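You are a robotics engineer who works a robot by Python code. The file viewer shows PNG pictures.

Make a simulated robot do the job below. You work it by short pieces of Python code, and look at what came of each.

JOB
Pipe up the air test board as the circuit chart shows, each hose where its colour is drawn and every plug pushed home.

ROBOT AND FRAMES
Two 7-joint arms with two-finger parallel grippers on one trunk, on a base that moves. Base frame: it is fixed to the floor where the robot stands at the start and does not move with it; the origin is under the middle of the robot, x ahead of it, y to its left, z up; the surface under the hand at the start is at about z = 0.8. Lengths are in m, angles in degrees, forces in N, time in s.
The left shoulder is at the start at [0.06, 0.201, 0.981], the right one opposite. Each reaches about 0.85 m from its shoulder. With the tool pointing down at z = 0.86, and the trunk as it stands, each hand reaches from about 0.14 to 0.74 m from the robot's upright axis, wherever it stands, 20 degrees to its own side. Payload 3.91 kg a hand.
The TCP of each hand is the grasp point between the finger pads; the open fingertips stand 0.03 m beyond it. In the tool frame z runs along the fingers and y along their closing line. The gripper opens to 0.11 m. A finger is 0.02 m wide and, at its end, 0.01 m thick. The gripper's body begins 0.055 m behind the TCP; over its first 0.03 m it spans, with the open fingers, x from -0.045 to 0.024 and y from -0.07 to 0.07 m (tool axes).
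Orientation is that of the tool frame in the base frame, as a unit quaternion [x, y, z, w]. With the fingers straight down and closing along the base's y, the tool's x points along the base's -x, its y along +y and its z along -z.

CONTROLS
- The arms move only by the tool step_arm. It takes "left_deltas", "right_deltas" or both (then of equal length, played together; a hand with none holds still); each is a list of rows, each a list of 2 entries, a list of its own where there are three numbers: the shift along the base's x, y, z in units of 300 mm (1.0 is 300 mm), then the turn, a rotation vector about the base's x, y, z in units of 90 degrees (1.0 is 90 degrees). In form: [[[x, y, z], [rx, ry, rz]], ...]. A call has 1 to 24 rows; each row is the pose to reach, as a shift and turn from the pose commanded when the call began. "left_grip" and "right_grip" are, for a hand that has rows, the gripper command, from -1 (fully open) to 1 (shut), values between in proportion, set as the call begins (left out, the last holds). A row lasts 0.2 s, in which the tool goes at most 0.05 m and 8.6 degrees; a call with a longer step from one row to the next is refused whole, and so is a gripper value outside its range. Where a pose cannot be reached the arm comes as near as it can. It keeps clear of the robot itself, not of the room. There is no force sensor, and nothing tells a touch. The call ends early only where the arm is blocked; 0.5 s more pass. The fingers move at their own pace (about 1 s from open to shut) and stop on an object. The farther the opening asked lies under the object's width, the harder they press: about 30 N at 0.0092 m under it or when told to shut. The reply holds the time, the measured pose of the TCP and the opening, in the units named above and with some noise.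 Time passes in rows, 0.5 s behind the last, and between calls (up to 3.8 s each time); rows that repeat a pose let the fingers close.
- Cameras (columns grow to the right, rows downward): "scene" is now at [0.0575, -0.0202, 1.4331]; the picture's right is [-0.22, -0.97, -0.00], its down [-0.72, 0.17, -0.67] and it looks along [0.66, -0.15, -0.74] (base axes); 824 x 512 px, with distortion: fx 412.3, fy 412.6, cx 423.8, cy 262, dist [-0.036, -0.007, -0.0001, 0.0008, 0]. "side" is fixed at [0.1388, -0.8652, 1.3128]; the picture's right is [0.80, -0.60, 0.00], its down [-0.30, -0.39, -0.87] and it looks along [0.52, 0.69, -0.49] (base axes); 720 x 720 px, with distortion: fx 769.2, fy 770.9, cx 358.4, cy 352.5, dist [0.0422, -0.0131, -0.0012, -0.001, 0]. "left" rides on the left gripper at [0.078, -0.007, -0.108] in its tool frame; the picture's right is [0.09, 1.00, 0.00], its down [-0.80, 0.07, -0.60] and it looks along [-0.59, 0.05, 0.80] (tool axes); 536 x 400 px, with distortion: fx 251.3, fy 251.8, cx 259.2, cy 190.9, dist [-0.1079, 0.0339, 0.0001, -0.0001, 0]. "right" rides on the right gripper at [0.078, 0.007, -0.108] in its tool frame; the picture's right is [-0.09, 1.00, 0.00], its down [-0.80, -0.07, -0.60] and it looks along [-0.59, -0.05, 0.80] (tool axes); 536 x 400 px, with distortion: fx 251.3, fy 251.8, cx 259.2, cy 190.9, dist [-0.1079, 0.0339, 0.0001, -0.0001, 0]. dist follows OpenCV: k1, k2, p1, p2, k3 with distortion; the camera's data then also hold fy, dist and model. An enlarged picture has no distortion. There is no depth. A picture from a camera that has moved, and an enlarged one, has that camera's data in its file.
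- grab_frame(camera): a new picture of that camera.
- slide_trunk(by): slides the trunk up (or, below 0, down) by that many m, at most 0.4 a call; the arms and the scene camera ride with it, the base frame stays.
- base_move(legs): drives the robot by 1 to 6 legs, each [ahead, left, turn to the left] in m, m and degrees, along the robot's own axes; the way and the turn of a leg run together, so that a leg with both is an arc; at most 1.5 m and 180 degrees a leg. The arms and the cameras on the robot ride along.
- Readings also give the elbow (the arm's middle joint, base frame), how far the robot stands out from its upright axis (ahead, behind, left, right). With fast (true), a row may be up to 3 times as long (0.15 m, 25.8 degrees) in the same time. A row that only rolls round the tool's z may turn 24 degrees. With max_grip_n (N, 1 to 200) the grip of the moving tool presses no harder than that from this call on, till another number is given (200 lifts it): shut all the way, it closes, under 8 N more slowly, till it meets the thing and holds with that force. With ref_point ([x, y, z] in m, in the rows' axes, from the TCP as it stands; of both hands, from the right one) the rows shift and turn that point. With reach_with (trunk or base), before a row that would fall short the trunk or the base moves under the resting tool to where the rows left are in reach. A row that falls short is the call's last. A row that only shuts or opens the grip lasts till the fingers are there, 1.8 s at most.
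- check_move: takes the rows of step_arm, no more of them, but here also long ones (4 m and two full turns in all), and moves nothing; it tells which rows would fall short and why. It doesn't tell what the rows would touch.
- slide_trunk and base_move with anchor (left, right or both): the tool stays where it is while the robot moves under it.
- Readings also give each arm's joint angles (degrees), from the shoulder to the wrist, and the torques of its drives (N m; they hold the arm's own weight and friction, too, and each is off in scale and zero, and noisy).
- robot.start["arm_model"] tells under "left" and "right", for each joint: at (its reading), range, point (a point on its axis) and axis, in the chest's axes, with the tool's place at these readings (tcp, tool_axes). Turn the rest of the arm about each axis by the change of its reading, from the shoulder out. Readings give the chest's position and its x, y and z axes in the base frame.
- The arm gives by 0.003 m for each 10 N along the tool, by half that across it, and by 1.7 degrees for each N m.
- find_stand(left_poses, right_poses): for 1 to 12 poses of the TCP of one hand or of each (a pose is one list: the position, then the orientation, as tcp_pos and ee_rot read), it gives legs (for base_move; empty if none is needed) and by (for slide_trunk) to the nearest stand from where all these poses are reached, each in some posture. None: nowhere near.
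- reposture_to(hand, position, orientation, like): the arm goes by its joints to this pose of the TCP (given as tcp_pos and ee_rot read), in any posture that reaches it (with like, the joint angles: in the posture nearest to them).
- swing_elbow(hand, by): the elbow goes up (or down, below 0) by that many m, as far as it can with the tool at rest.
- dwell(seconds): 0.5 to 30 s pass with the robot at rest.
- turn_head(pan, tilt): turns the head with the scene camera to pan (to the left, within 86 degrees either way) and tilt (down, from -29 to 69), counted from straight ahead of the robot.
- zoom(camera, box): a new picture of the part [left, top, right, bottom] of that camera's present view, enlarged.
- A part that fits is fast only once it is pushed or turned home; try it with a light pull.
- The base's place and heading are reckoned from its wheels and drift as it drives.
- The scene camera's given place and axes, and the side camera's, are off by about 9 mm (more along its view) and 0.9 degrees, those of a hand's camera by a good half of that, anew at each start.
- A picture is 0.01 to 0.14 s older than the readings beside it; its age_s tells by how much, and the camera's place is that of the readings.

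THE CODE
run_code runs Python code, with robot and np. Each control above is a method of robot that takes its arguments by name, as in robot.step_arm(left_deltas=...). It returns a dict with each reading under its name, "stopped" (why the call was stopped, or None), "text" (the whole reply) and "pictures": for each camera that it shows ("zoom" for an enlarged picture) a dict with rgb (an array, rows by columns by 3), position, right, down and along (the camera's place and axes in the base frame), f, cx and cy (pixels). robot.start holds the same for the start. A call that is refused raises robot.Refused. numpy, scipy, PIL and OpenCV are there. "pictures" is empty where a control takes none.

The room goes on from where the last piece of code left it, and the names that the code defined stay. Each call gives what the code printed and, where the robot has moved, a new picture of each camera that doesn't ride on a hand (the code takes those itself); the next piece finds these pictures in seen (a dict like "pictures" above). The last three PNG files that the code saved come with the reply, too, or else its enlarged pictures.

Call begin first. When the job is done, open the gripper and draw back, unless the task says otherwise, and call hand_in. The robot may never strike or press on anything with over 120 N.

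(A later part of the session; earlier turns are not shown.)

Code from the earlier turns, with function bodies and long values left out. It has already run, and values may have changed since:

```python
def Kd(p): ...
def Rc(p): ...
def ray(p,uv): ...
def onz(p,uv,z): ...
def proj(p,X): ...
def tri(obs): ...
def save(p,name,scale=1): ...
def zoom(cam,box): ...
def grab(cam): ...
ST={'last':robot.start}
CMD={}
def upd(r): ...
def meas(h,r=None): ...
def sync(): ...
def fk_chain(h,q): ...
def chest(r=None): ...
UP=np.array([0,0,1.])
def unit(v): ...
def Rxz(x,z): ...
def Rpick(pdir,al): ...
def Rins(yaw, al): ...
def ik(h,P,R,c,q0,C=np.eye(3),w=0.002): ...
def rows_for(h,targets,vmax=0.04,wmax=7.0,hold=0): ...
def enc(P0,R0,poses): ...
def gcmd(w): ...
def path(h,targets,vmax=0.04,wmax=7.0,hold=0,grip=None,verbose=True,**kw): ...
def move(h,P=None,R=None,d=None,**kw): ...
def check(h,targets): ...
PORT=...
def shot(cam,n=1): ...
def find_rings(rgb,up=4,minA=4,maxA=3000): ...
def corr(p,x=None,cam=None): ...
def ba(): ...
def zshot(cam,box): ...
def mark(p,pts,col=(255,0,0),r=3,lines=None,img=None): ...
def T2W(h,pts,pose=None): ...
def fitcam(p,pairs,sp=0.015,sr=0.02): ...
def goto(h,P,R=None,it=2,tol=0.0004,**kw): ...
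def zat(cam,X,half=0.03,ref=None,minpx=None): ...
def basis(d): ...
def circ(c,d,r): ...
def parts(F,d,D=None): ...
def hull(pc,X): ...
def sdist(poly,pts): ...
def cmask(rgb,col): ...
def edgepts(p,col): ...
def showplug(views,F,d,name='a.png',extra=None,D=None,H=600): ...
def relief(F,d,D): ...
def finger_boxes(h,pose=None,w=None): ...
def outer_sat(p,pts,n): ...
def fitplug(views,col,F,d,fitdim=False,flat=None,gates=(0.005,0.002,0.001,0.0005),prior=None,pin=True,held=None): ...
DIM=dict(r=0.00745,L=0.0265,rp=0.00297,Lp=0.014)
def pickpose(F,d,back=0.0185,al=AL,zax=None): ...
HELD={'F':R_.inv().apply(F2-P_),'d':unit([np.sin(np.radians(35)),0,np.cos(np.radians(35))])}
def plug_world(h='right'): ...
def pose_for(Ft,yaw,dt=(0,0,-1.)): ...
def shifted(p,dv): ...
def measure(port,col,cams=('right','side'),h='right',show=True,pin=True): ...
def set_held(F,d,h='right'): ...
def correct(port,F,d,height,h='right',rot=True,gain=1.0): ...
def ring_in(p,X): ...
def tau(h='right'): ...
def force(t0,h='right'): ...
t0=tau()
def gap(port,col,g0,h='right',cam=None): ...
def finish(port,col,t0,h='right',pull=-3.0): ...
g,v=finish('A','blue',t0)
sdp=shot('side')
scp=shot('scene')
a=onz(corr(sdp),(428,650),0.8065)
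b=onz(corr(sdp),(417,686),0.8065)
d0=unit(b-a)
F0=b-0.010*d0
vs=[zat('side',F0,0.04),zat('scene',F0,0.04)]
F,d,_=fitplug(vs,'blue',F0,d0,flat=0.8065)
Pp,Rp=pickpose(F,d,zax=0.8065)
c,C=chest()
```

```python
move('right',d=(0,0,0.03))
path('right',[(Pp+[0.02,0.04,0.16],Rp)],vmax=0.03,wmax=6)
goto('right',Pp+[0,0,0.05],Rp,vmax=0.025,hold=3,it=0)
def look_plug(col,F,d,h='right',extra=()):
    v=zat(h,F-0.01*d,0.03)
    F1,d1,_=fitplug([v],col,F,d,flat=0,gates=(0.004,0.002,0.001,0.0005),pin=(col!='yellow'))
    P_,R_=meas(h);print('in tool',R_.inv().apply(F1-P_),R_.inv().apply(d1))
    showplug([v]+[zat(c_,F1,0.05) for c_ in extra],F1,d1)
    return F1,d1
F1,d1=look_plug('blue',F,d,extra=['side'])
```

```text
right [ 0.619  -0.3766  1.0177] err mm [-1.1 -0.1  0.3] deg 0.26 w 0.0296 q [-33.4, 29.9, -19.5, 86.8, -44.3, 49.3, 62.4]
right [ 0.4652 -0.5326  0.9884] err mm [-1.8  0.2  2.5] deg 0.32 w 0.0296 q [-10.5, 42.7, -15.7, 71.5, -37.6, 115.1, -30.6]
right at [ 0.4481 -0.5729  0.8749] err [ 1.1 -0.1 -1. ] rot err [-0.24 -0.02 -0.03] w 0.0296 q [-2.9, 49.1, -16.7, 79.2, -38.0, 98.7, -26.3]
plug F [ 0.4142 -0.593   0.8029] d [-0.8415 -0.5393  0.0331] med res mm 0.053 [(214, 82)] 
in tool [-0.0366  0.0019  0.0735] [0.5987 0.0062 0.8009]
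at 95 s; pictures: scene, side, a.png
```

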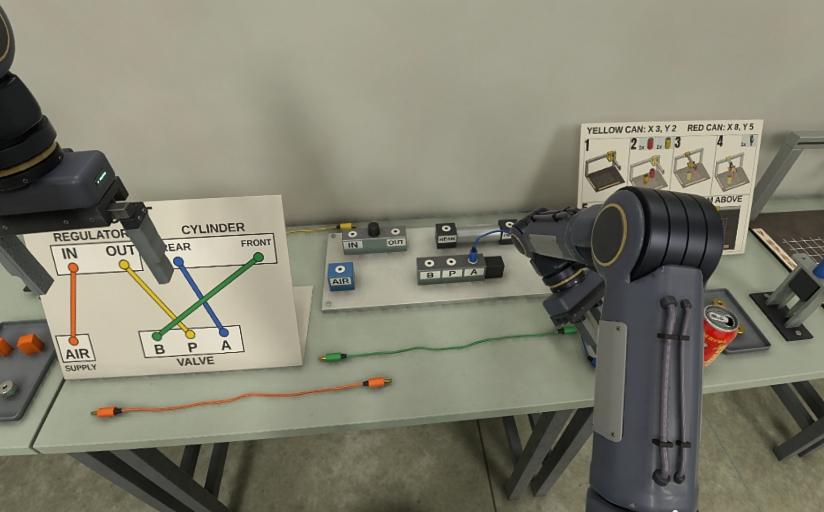

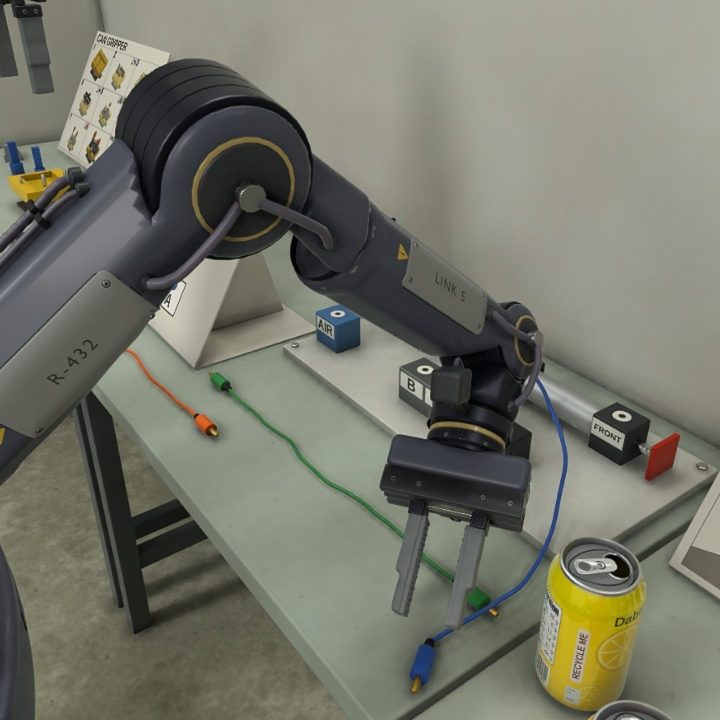

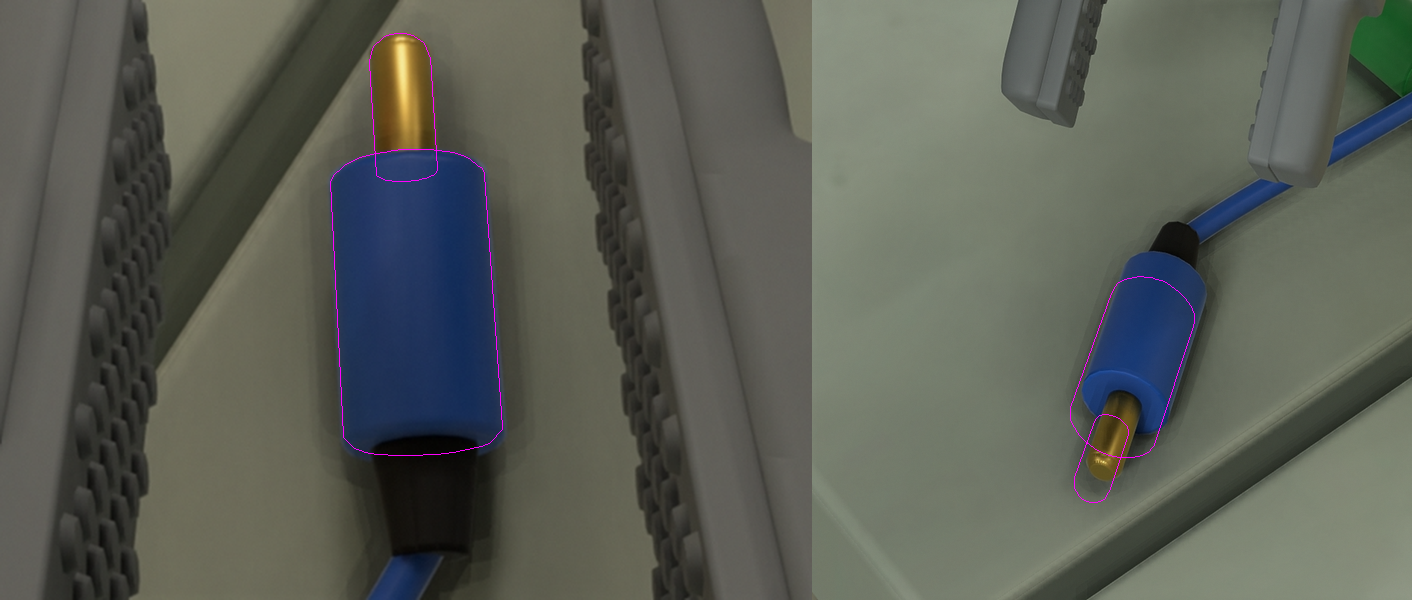

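```python
def grasp(col,F1,d1,zax,h='right',w=0.028,shift=(0,0,0),extra=('side',),back=0.0185):
    Pp,Rp=pickpose(F1,d1,zax=zax,back=back);Pp=Pp+shift
    goto(h,Pp+[0,0,0.012],Rp,vmax=0.012,it=1,grip=gcmd(w),hold=2)
    v=zat(h,F1-0.01*d1,0.03)
    F1,d1,_=fitplug([v],col,F1,d1,flat=zax,gates=(0.003,0.002,0.001,0.0005),pin=(col!='yellow'))
    Pp,Rp=pickpose(F1,d1,zax=zax,back=back);Pp=Pp+shift
    goto(h,Pp+[0,0,0.005],Rp,vmax=0.003,it=0);t0=tau(h)
    goto(h,Pp,Rp,vmax=0.002,it=1); print('force',np.round(force(t0,h),1))
    move(h,grip=1,hold=6)
    v=zat(h,F1-0.01*d1,0.03)
    F2,d2,_=fitplug([v],col,F1,d1,flat=zax,gates=(0.003,0.002,0.001,0.0005),pin=(col!='yellow'))
    d2[2]=0;set_held(F2,unit(d2),h);print(HELD)
    showplug([v]+[zat(c_,F1,0.04) for c_ in extra],F2,d2)
grasp('blue',F1,d1,0.8048)
```

```text
right at [ 0.4446 -0.5745  0.8373] err [ 0.8 -0.5  1.1] rot err [-0.31  0.23  0.36] w 0.0275 q [-1.2, 53.2, -16.6, 79.8, -37.7, 94.4, -24.2]
plug F [ 0.4164 -0.5905  0.804 ] d [-0.8412 -0.5402  0.0218] med res mm 0.098 [(253, 93)] 
right at [ 0.4455 -0.5705  0.8285] err [-0.5  1.  -0.7] rot err [-0.3   0.18  0.28] w 0.0275 q [-1.1, 54.4, -16.4, 79.5, -37.4, 93.9, -23.5]
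right at [ 0.4464 -0.5712  0.8246] err [0.4 0.3 0.4] rot err [-0.46  0.35  0.37] w 0.0274 q [-0.9, 55.1, -16.4, 78.9, -37.4, 94.0, -23.6]
force [ 1.4 -1.3  5.6]
right [ 0.4471 -0.5702  0.8249] err mm [0.  1.1 2.8] deg 0.39 w 0.0138 q [-0.7, 54.9, -16.4, 78.7, -37.0, 94.0, -23.6]
plug F [ 0.415  -0.5906  0.8043] d [-0.85   -0.5261  0.0259] med res mm 0.149 [(231, 77)] 
{'F': array([0.0048, 0.    , 0.043 ]), 'd': array([0.5702, 0.0115, 0.8214])}
at 101 s; pictures: scene, side, a.png
```

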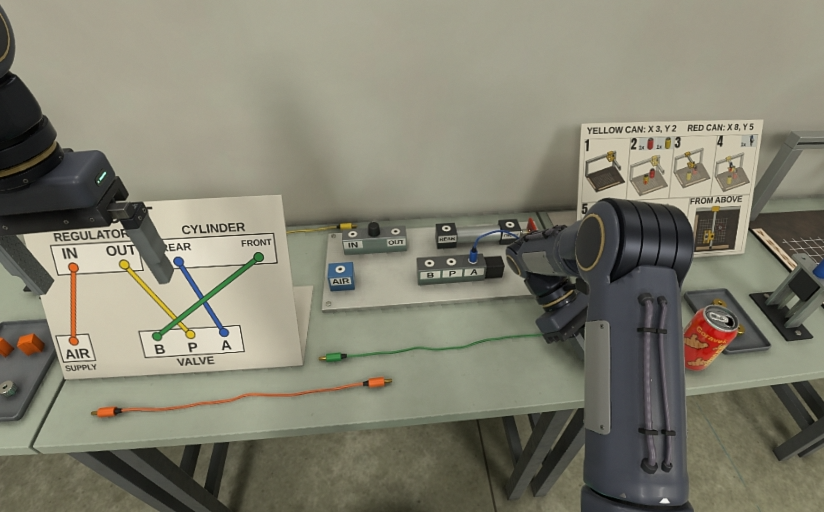

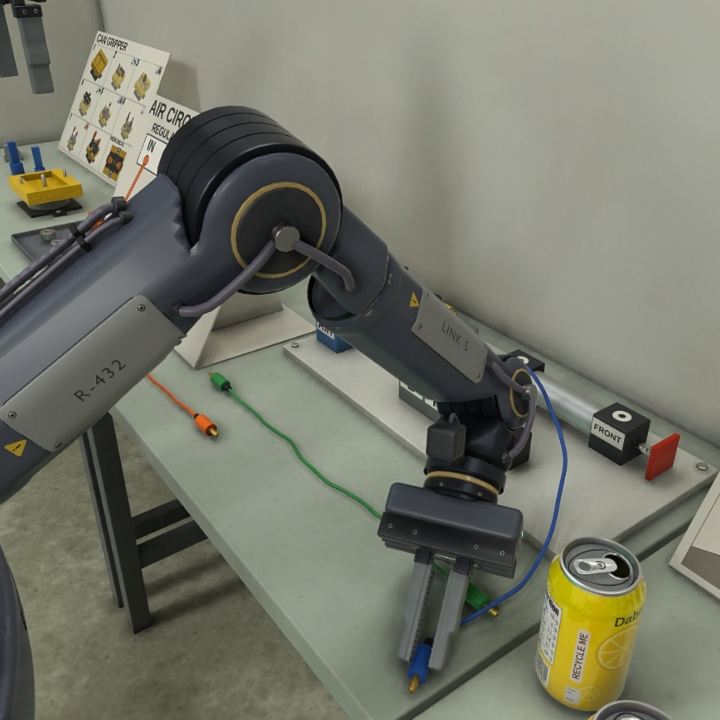

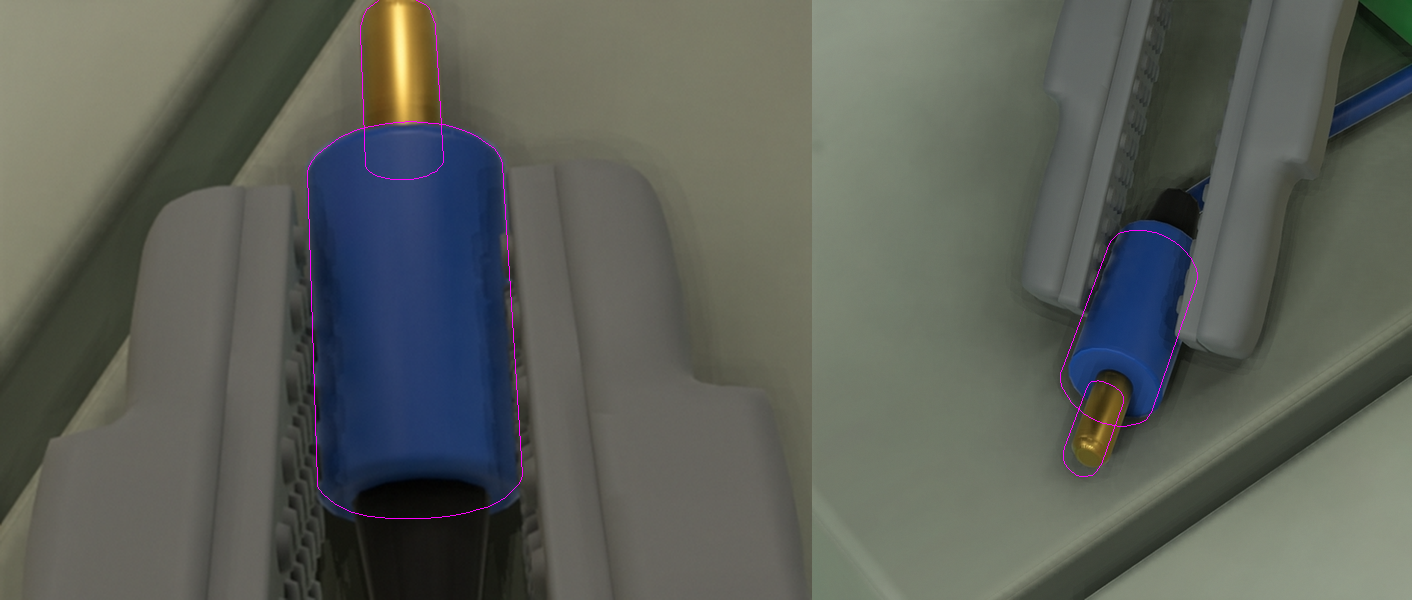

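```python
HELD['d']=unit([np.sin(np.radians(35)),0,np.cos(np.radians(35))]);HELD['F']=np.array([0.0058,-0.0006,0.0412])
move('right',d=(0.005,0.005,0.03),vmax=0.012)
move('right',(0.50,-0.53,0.94),vmax=0.02)
move('right',(0.60,-0.45,1.04),Rins(20,35),vmax=0.02,wmax=6)
P,R=pose_for(PORT['REAR']+[0,0,0.10],-25)
move('right',P,R,vmax=0.02,wmax=5,hold=2)
save(shot('right'),'a.png',2)
```

```text
right [ 0.4522 -0.5649  0.8508] err mm [ 0.1  1.4 -1.3] deg 0.28 w 0.0138 q [-2.3, 52.2, -16.3, 78.3, -36.8, 97.0, -24.7]
right [ 0.4991 -0.5282  0.9422] err mm [-0.9  1.8  2.2] deg 0.28 w 0.0138 q [-7.8, 51.8, -15.5, 63.2, -35.9, 113.8, -30.5]
right [ 0.5981 -0.45    1.0411] err mm [-1.9  0.   1.1] deg 0.32 w 0.0138 q [-1.9, 16.2, -2.0, 89.2, -7.5, 42.0, -21.3]
right [ 0.7595 -0.3535  0.9918] err mm [-1.7  3.3  0.5] deg 0.07 w 0.0138 q [-25.5, 56.3, -25.0, 47.0, -22.7, 55.4, 43.8]
at 110 s; pictures: scene, side, a.png
```

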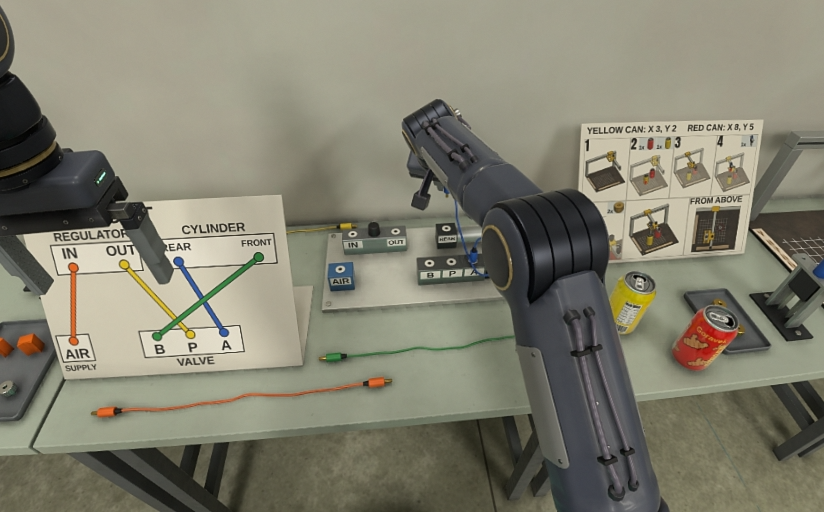

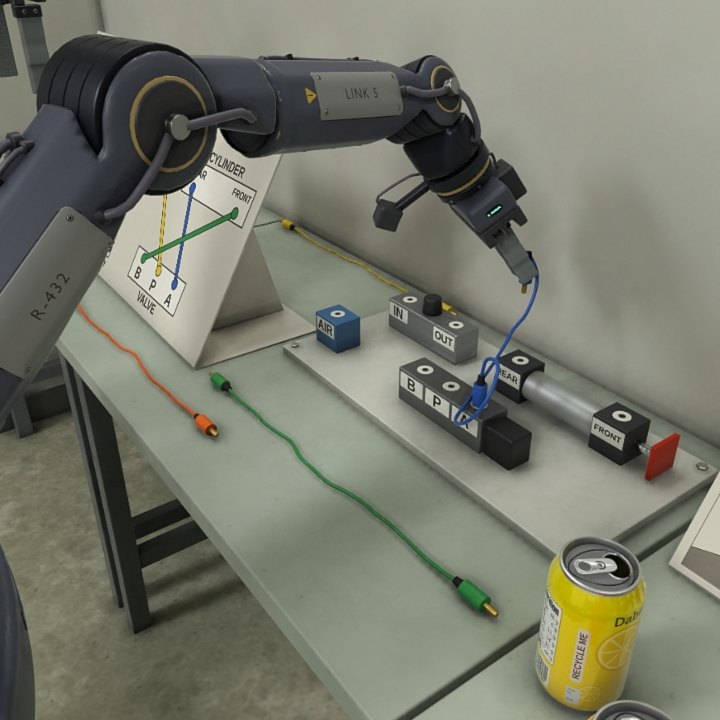

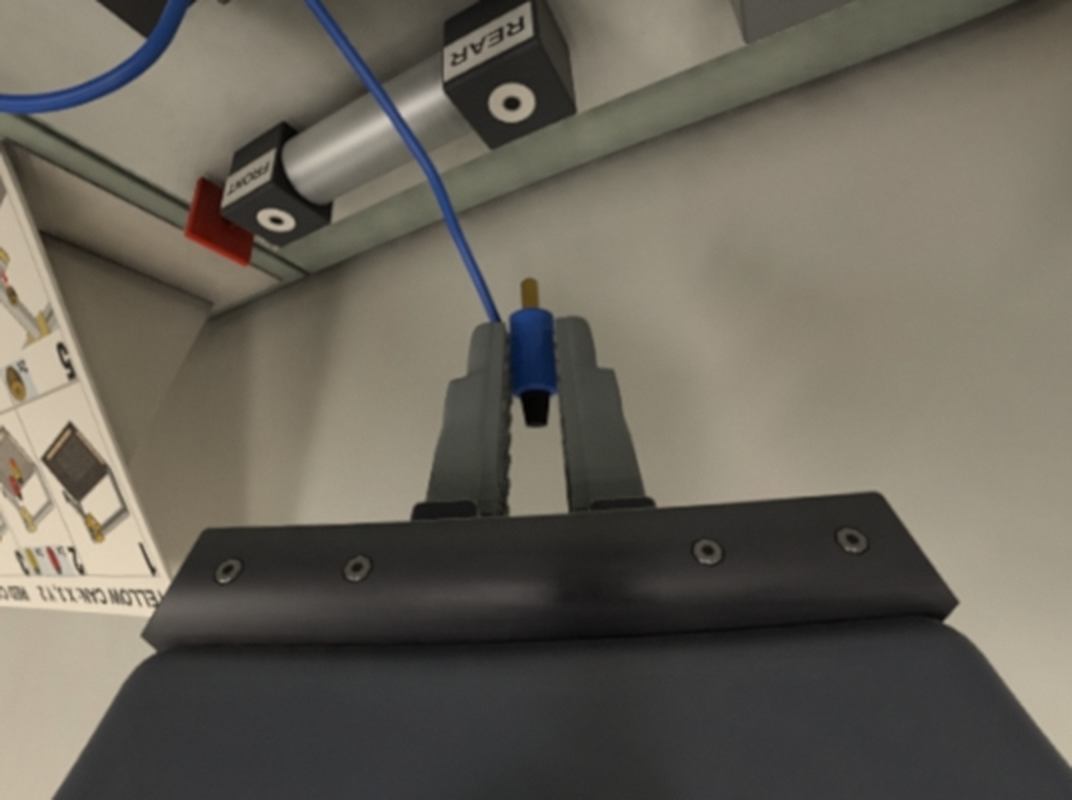

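```python
P,R=pose_for(PORT['REAR']+[0,0,0.024],-25)
goto('right',P,R,vmax=0.012,hold=3,it=1)
Fm,dm,vs=measure('REAR','blue'); print(plug_world())
save(zshot('side',[380,280,680,580]),'b.png')
```

```text
right at [ 0.7616 -0.3557  0.916 ] err [0.4 1.1 0.7] rot err [ 0.    0.06 -0.31] w 0.0138 q [-24.4, 60.7, -26.5, 53.0, -23.4, 45.8, 48.4]
right ring off mm [-0.62 -2.05  1.91] r 9.72 n 70
side ring off mm [-0.32 -0.88  0.  ] r 9.57 n 57
plug F [ 0.7784 -0.3628  0.8786] d [-0.0042  0.0422 -0.9991] med res mm 0.139 [(106, 97), (28, 45)] 
tip-port mm [ 0.27  3.03 10.34] face-port [ 0.33  2.44 24.33] tilt deg [-0.24  2.42]
(array([ 0.7784, -0.3643,  0.8789]), array([-0.0011,  0.    , -1.    ]))
at 113 s; pictures: scene, side, a.png, b.png
```

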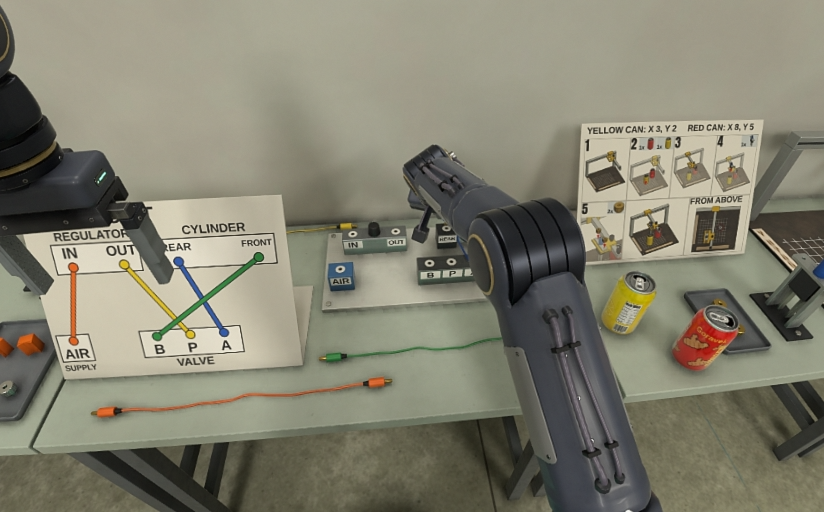

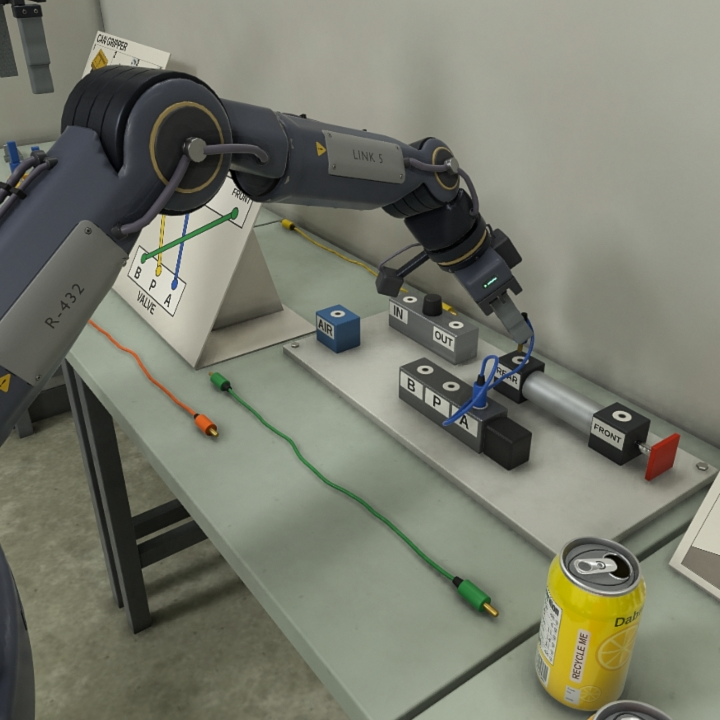

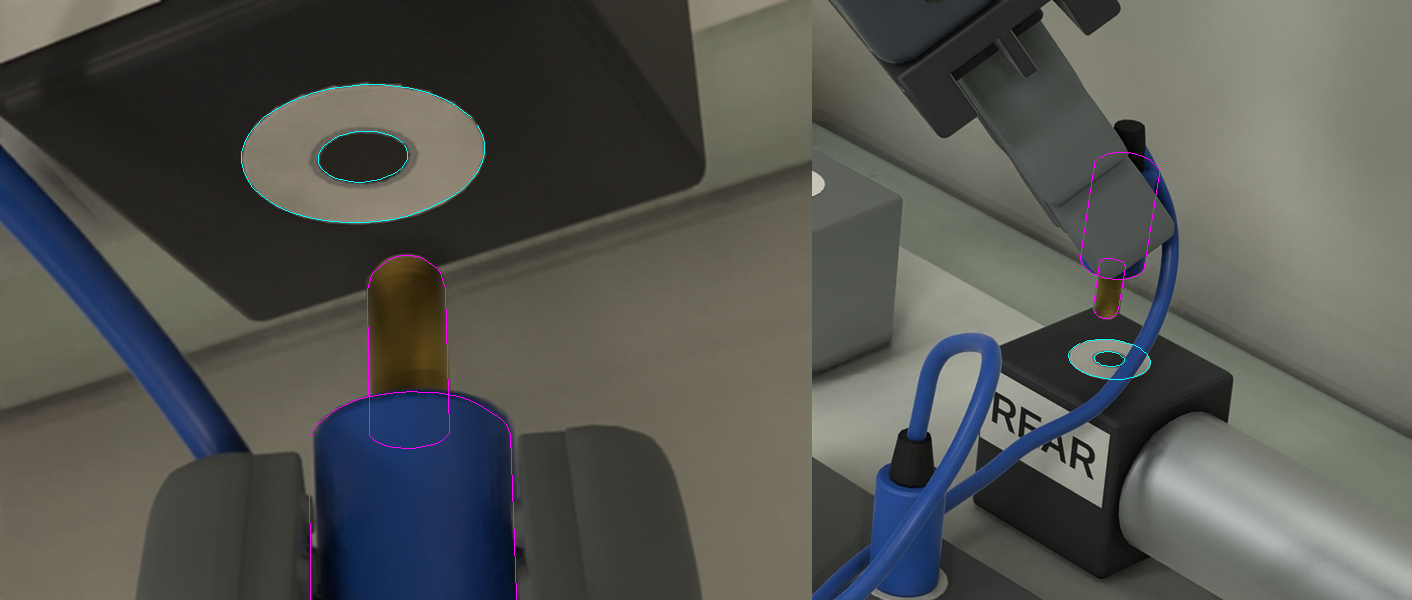

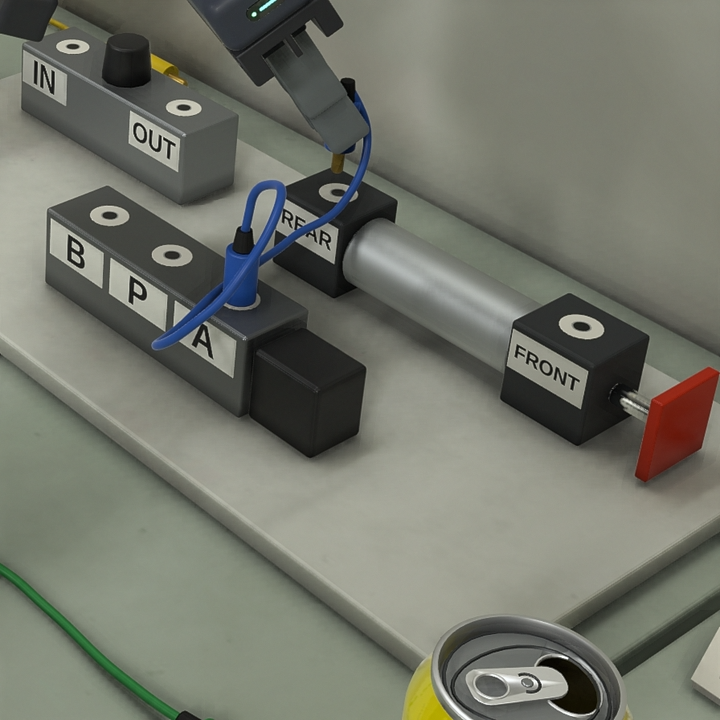

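```python
def measure(port,col,cams=('right','side'),h='right',show=True,pin=True,wd=1.5):
    F,d=plug_world(h);X=PORT[port];vs=[]
    dn=meas(h)[1].apply(HELD.get('d0',[np.sin(np.radians(35)),0,np.cos(np.radians(35))]))
    for cam in cams:
        v=zat(cam,(F+X)/2+[0,0,0.003],0.03); C,rr,n=ring_in(v,X)
        print(' ',cam,'ring off mm',np.round((C-X)*1000,2),'r',round(rr*1000,2),'n',n,end=';')
        if cam==h: ST['roff']=C-X
        vs.append(shifted(v,X-C))
    F,d,_=fitplug(vs,col,F,d,held=h,gates=(0.003,0.0015,0.0008,0.0005),pin=pin,prior=lambda F_,d_:(d_-dn)*wd)
    tip=F+DIM['Lp']*d
    print('tip-port mm',np.round((tip-X)*1000,2),'face-port',np.round((F-X)*1000,2),'tilt deg',np.round(np.degrees(d[:2]),2))
    if show: showplug(vs,F,d,extra=[circ(X,UP,0.0095),circ(X,UP,0.0035)])
    return F,d,vs
correct('REAR',Fm,dm,0.005,rot=False); Fm,dm,vs=measure('REAR','blue',show=False)
correct('REAR',Fm,dm,0.002,rot=False,gain=0.8); Fm,dm,vs=measure('REAR','blue')
```

```text
right ring off mm [-0.24  0.31  2.38] r 9.78 n 64;  side ring off mm [-0.33 -0.86  0.  ] r 9.59 n 51;plug F [ 0.7782 -0.3661  0.8737] d [ 0.0035  0.0403 -0.9992] med res mm 0.079 [(106, 98), (21, 38)] 
tip-port mm [ 0.2  -0.3   5.51] face-port [ 0.15 -0.86 19.5 ] tilt deg [0.2  2.31]
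  right ring off mm [-0.6   0.17  2.  ] r 9.74 n 60;  side ring off mm [-0.36 -0.89  0.  ] r 9.59 n 51;plug F [ 0.778  -0.3664  0.8706] d [ 0.002   0.0371 -0.9993] med res mm 0.078 [(115, 96), (26, 43)] 
tip-port mm [-0.05 -0.64  2.39] face-port [-0.07 -1.16 16.38] tilt deg [0.11 2.13]
at 114 s; pictures: scene, side, a.png
```

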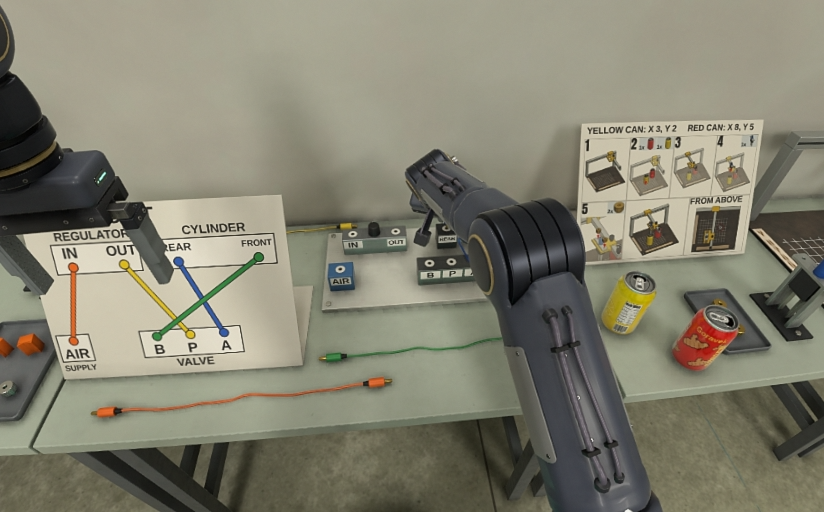

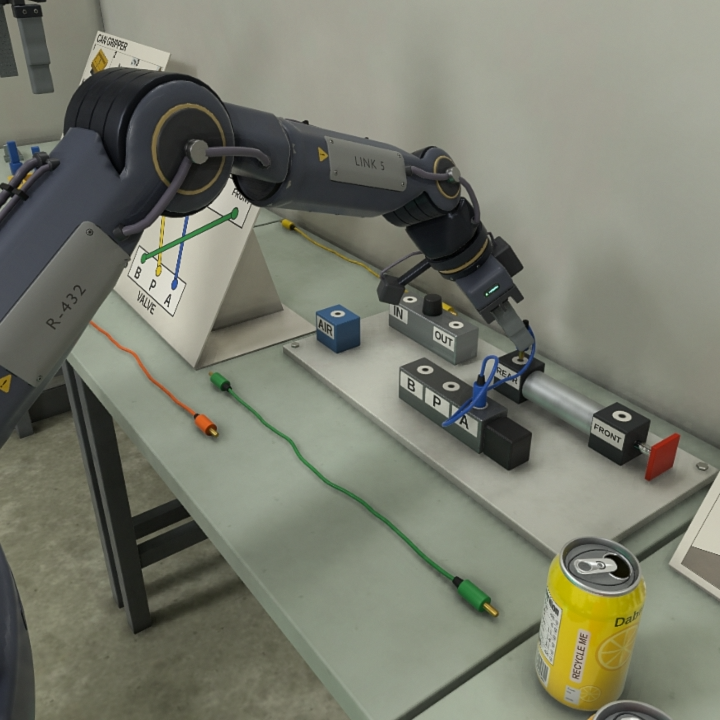

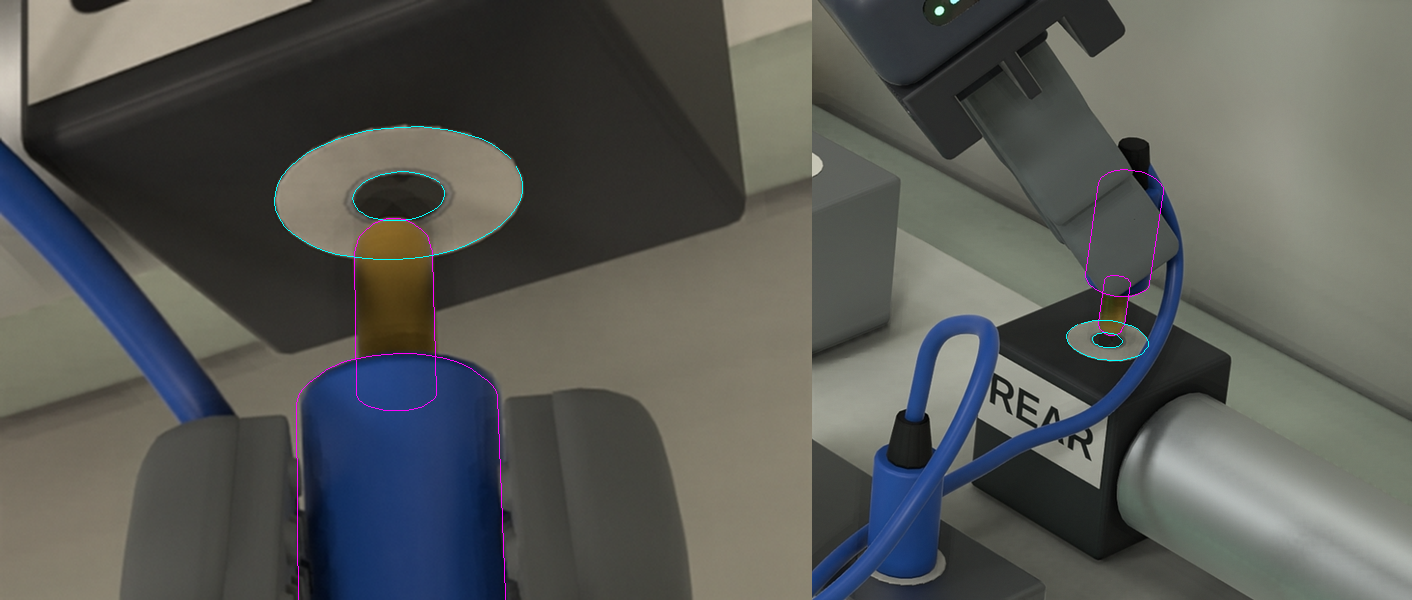

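```python
def push(port,col,F,d,h='right',fmax=30):
    X=PORT[port];tip=F+DIM['Lp']*d;set_held(F,d,h);t0=tau(h);g=F[2]-X[2]
    e=(X-tip)*[1,1,0]
    move(h,d=e*0.9+[0,0,-(tip[2]-X[2])-0.001],vmax=0.0015,hold=1,verbose=False);g=0.013
    ok=False;zprev=meas(h)[0][2]
    for i in range(18):
        move(h,d=(0,0,-0.002),vmax=0.001,hold=1,verbose=False)
        z=meas(h)[0][2];g,Fm,dm,v,n=gap(port,col,max(g+z-zprev,-0.0005),h);zprev=z;f=force(t0,h)
        print('gap',round(g*1000,2),n,'force',np.round(f,1),'lag',np.round((meas(h)[0]-CMD[h][0])*1000,1),'z',z)
        if g<0.0005 and f[2]>15: ok=True;break
        if f[2]>fmax or (g>0.007 and f[2]>11): break
    return ok,t0,v
ok,t0,v=push('REAR','blue',Fm,dm)
showplug([v,zat('side',PORT['REAR']+[0,0,0.01],0.03)],None,None);print(ok)
```

```text
gap 10.84 61 force [ 1.  -0.5  1. ] lag [-1.2  0.4  0. ] z 0.9018
gap 9.46 61 force [ 2.6 -0.4  2.9] lag [-1. -0.  1.] z 0.9008
gap 8.35 60 force [ 2.4 -0.1  4.4] lag [-1.4  0.4  1.9] z 0.8997
gap 6.48 57 force [ 1.7 -0.2  4.5] lag [-2.2  0.7  1.4] z 0.8972
gap 5.65 54 force [ 0.9 -1.4  5.6] lag [-1.5  0.6  2.7] z 0.8965
gap 4.59 50 force [ 1.9 -0.7  7.3] lag [-3.3  0.9  4.3] z 0.8961
gap 4.26 49 force [ 0.2 -1.8  9.8] lag [-3.3  1.   5.8] z 0.8956
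gap 3.68 50 force [ 0.6 -1.  10.8] lag [-1.2  0.5  6.3] z 0.8941
gap 0.67 45 force [-2.  -1.7 11. ] lag [-2.2  2.1  6.9] z 0.8927
gap -0.63 41 force [ 0.1 -1.8 10.7] lag [-1.5  0.9  6.4] z 0.8902
gap -0.85 41 force [ 0.6 -0.8 12.2] lag [-1.6  0.8  8.3] z 0.8901
gap -0.97 41 force [-0.4 -1.2 17.3] lag [-1.6  0.9 10.2] z 0.89
True
at 124 s; pictures: scene, side, a.png
```

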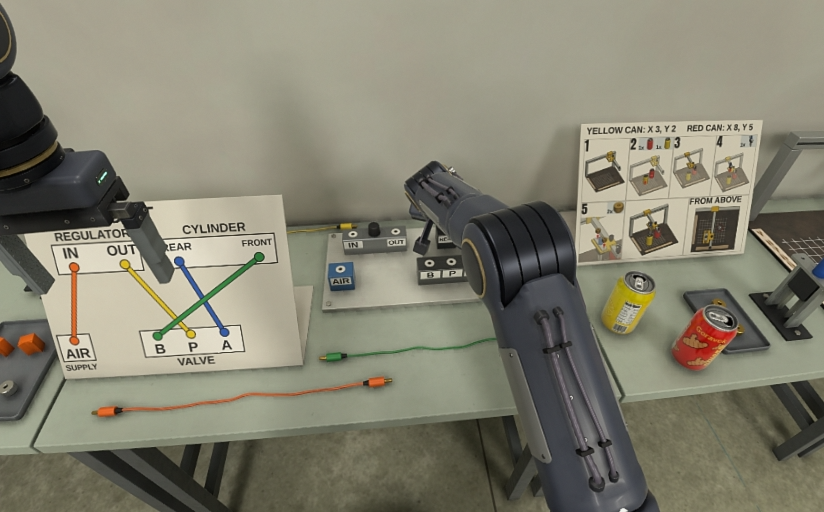

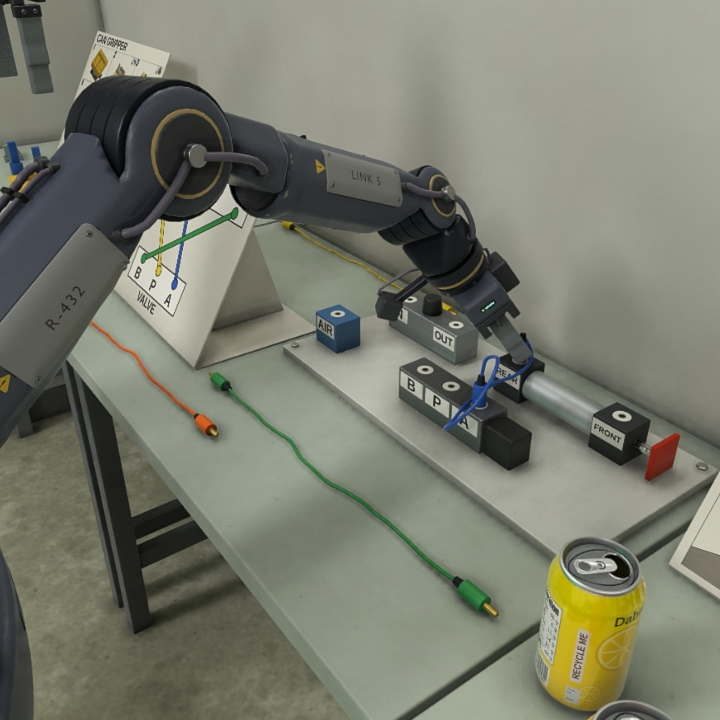

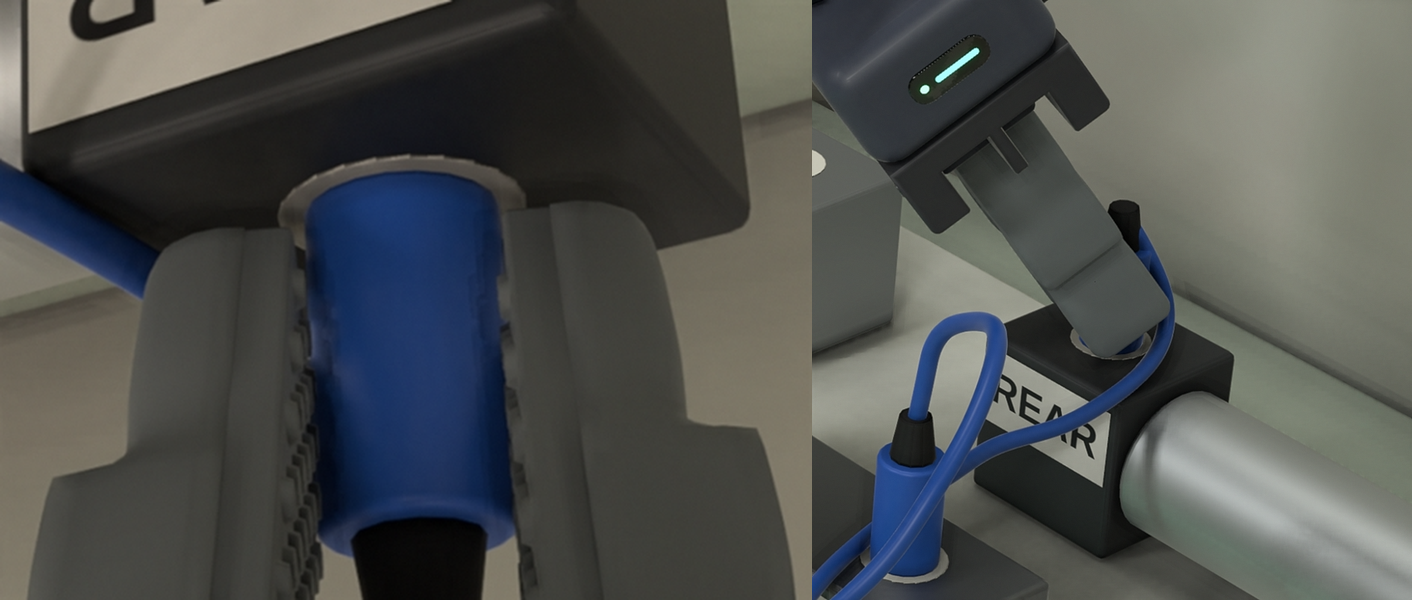

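```python
def release(port,h='right',w=0.028,name='a.png'):
    move(h,grip=gcmd(w),hold=5)
    zt=CMD[h][1].apply([0,0,1])
    move(h,d=-zt*0.03,vmax=0.008); 
    v2=zat(h,PORT[port]+[0,0,0.012],0.03)
    move(h,d=-zt*0.04+[0,0,0.05],vmax=0.02)
    showplug([v2,zat('side',PORT[port]+[0,0,0.01],0.03)],None,None,name)
g,v=finish('REAR','blue',t0)
if g<0.0008:
    release('REAR')
    move('right',(0.64,-0.38,1.06),Rins(0,0),grip=gcmd(0.1),hold=2); save(shot('right'),'b.png',2)
```

```text
pull [ 2.5 -1.2  1.1] rise mm 0.2
pull [ 2.3 -1.2  1.8] rise mm 0.2
pull [ 3.  -1.1 -0.1] rise mm 0.3
pull [ 3.9  0.2 -2. ] rise mm 0.3
pull [ 0.6  0.9 -3.9] rise mm 1.1
gap under pull -0.63
right [ 0.7593 -0.3584  0.8906] err mm [-3.5  0.3  1.6] deg 0.38 w 0.0277 q [-24.1, 62.0, -27.3, 55.8, -23.8, 41.6, 50.1]
right [ 0.746  -0.3494  0.9147] err mm [-1.2  2.   1.1] deg 0.38 w 0.0277 q [-27.2, 58.4, -28.1, 59.4, -24.2, 42.7, 50.9]
right [ 0.725  -0.3414  0.9971] err mm [-1.4  0.3  0.8] deg 0.38 w 0.0277 q [-31.4, 51.0, -27.9, 58.3, -24.1, 52.0, 48.2]
right [ 0.6395 -0.3779  1.0616] err mm [-0.5  2.1  1.6] deg 0.32 w 0.0992 q [-17.1, 48.1, -12.3, 36.3, -10.6, 99.0, 7.3]
at 135 s; pictures: scene, side, a.png, b.png
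```

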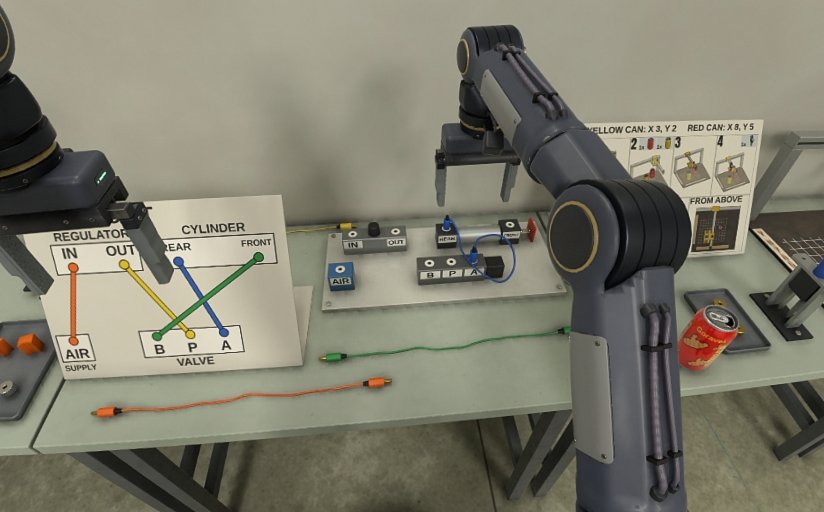

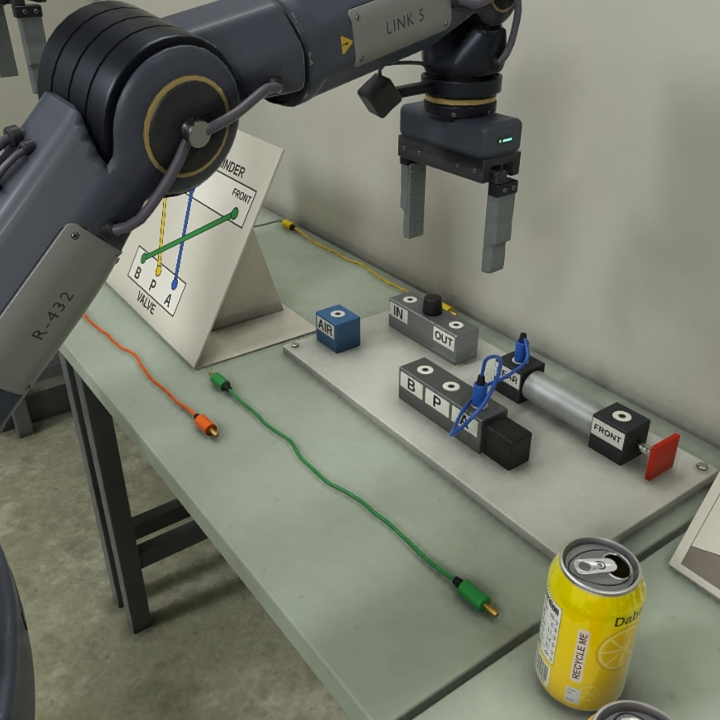

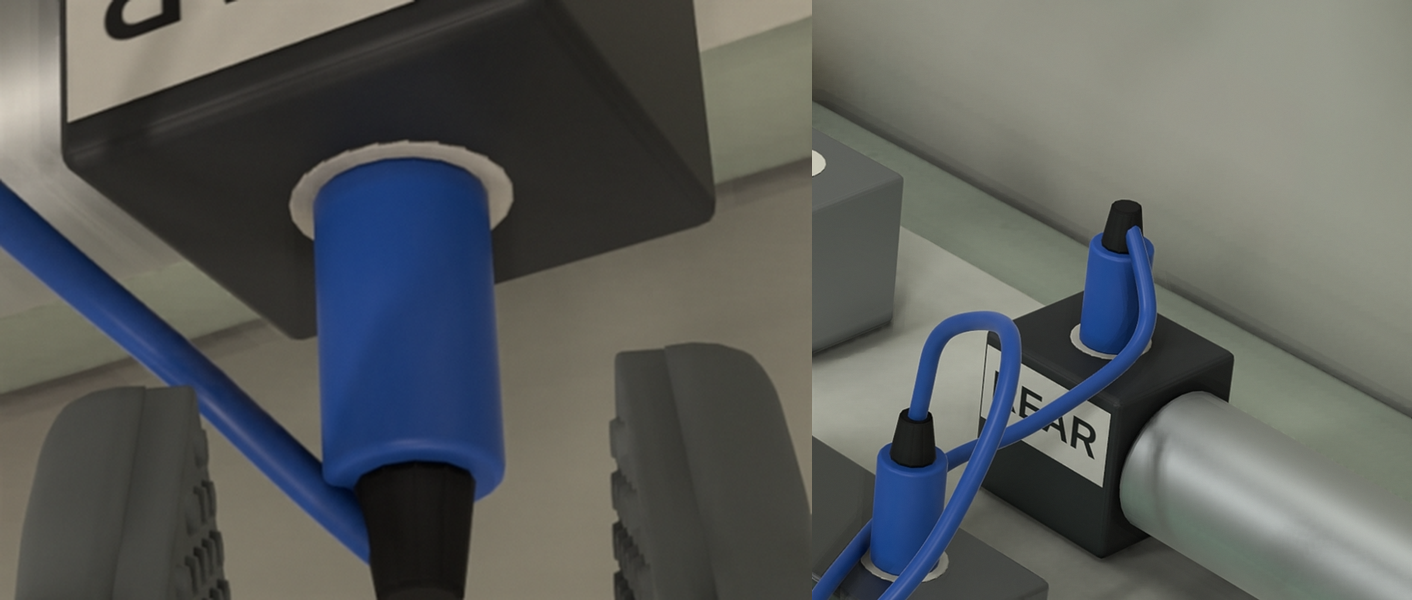

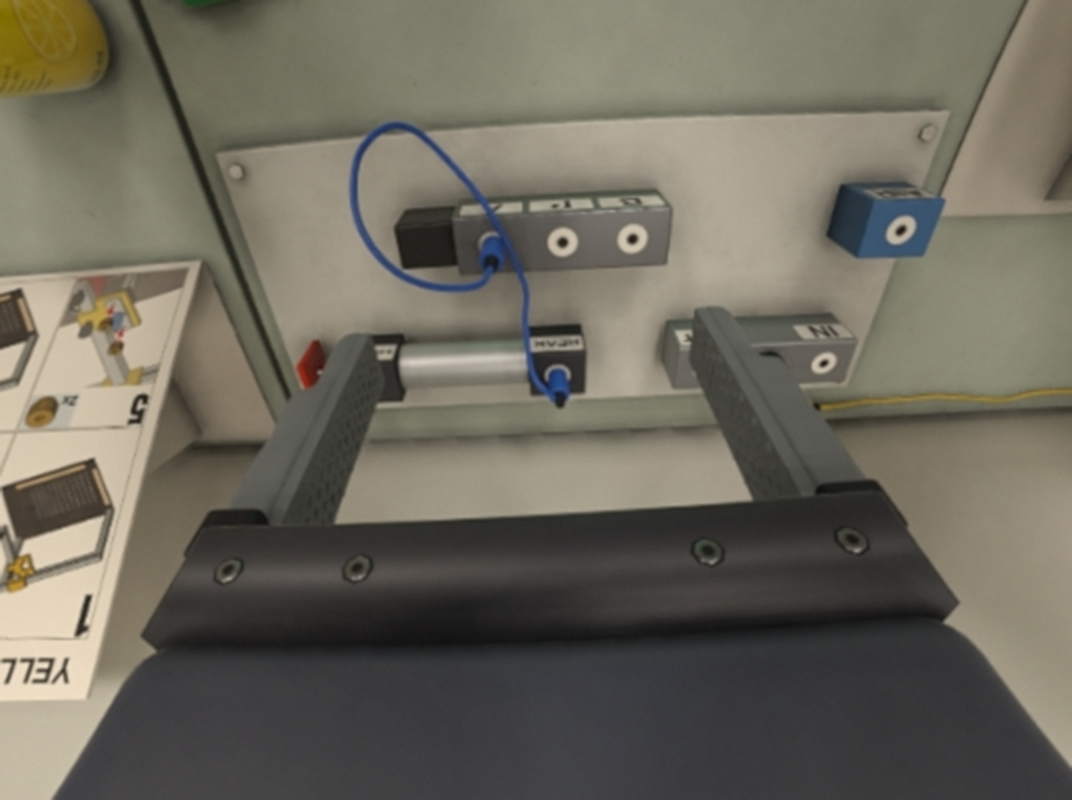

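```python
goto('right',(0.72,-0.18,0.97),Rins(10,12),it=0,hold=3)
vy=shot('right');save(vy,'a.png',2)
zy=zat('right',(0.877,-0.11,0.805),0.10);save(zy,'b.png',2)
zs=zshot('side',[270,200,470,400]);save(zs,'c.png',1.4)
```

```text
right at [ 0.7162 -0.1853  0.9727] err [-3.8 -5.3  2.7] rot err [ 0.11  0.37 -0.41] w 0.0992 q [-25.0, 79.5, -11.1, 2.1, -9.9, 94.6, 10.5]
at 137 s; pictures: scene, side, a.png, b.png, c.png
```

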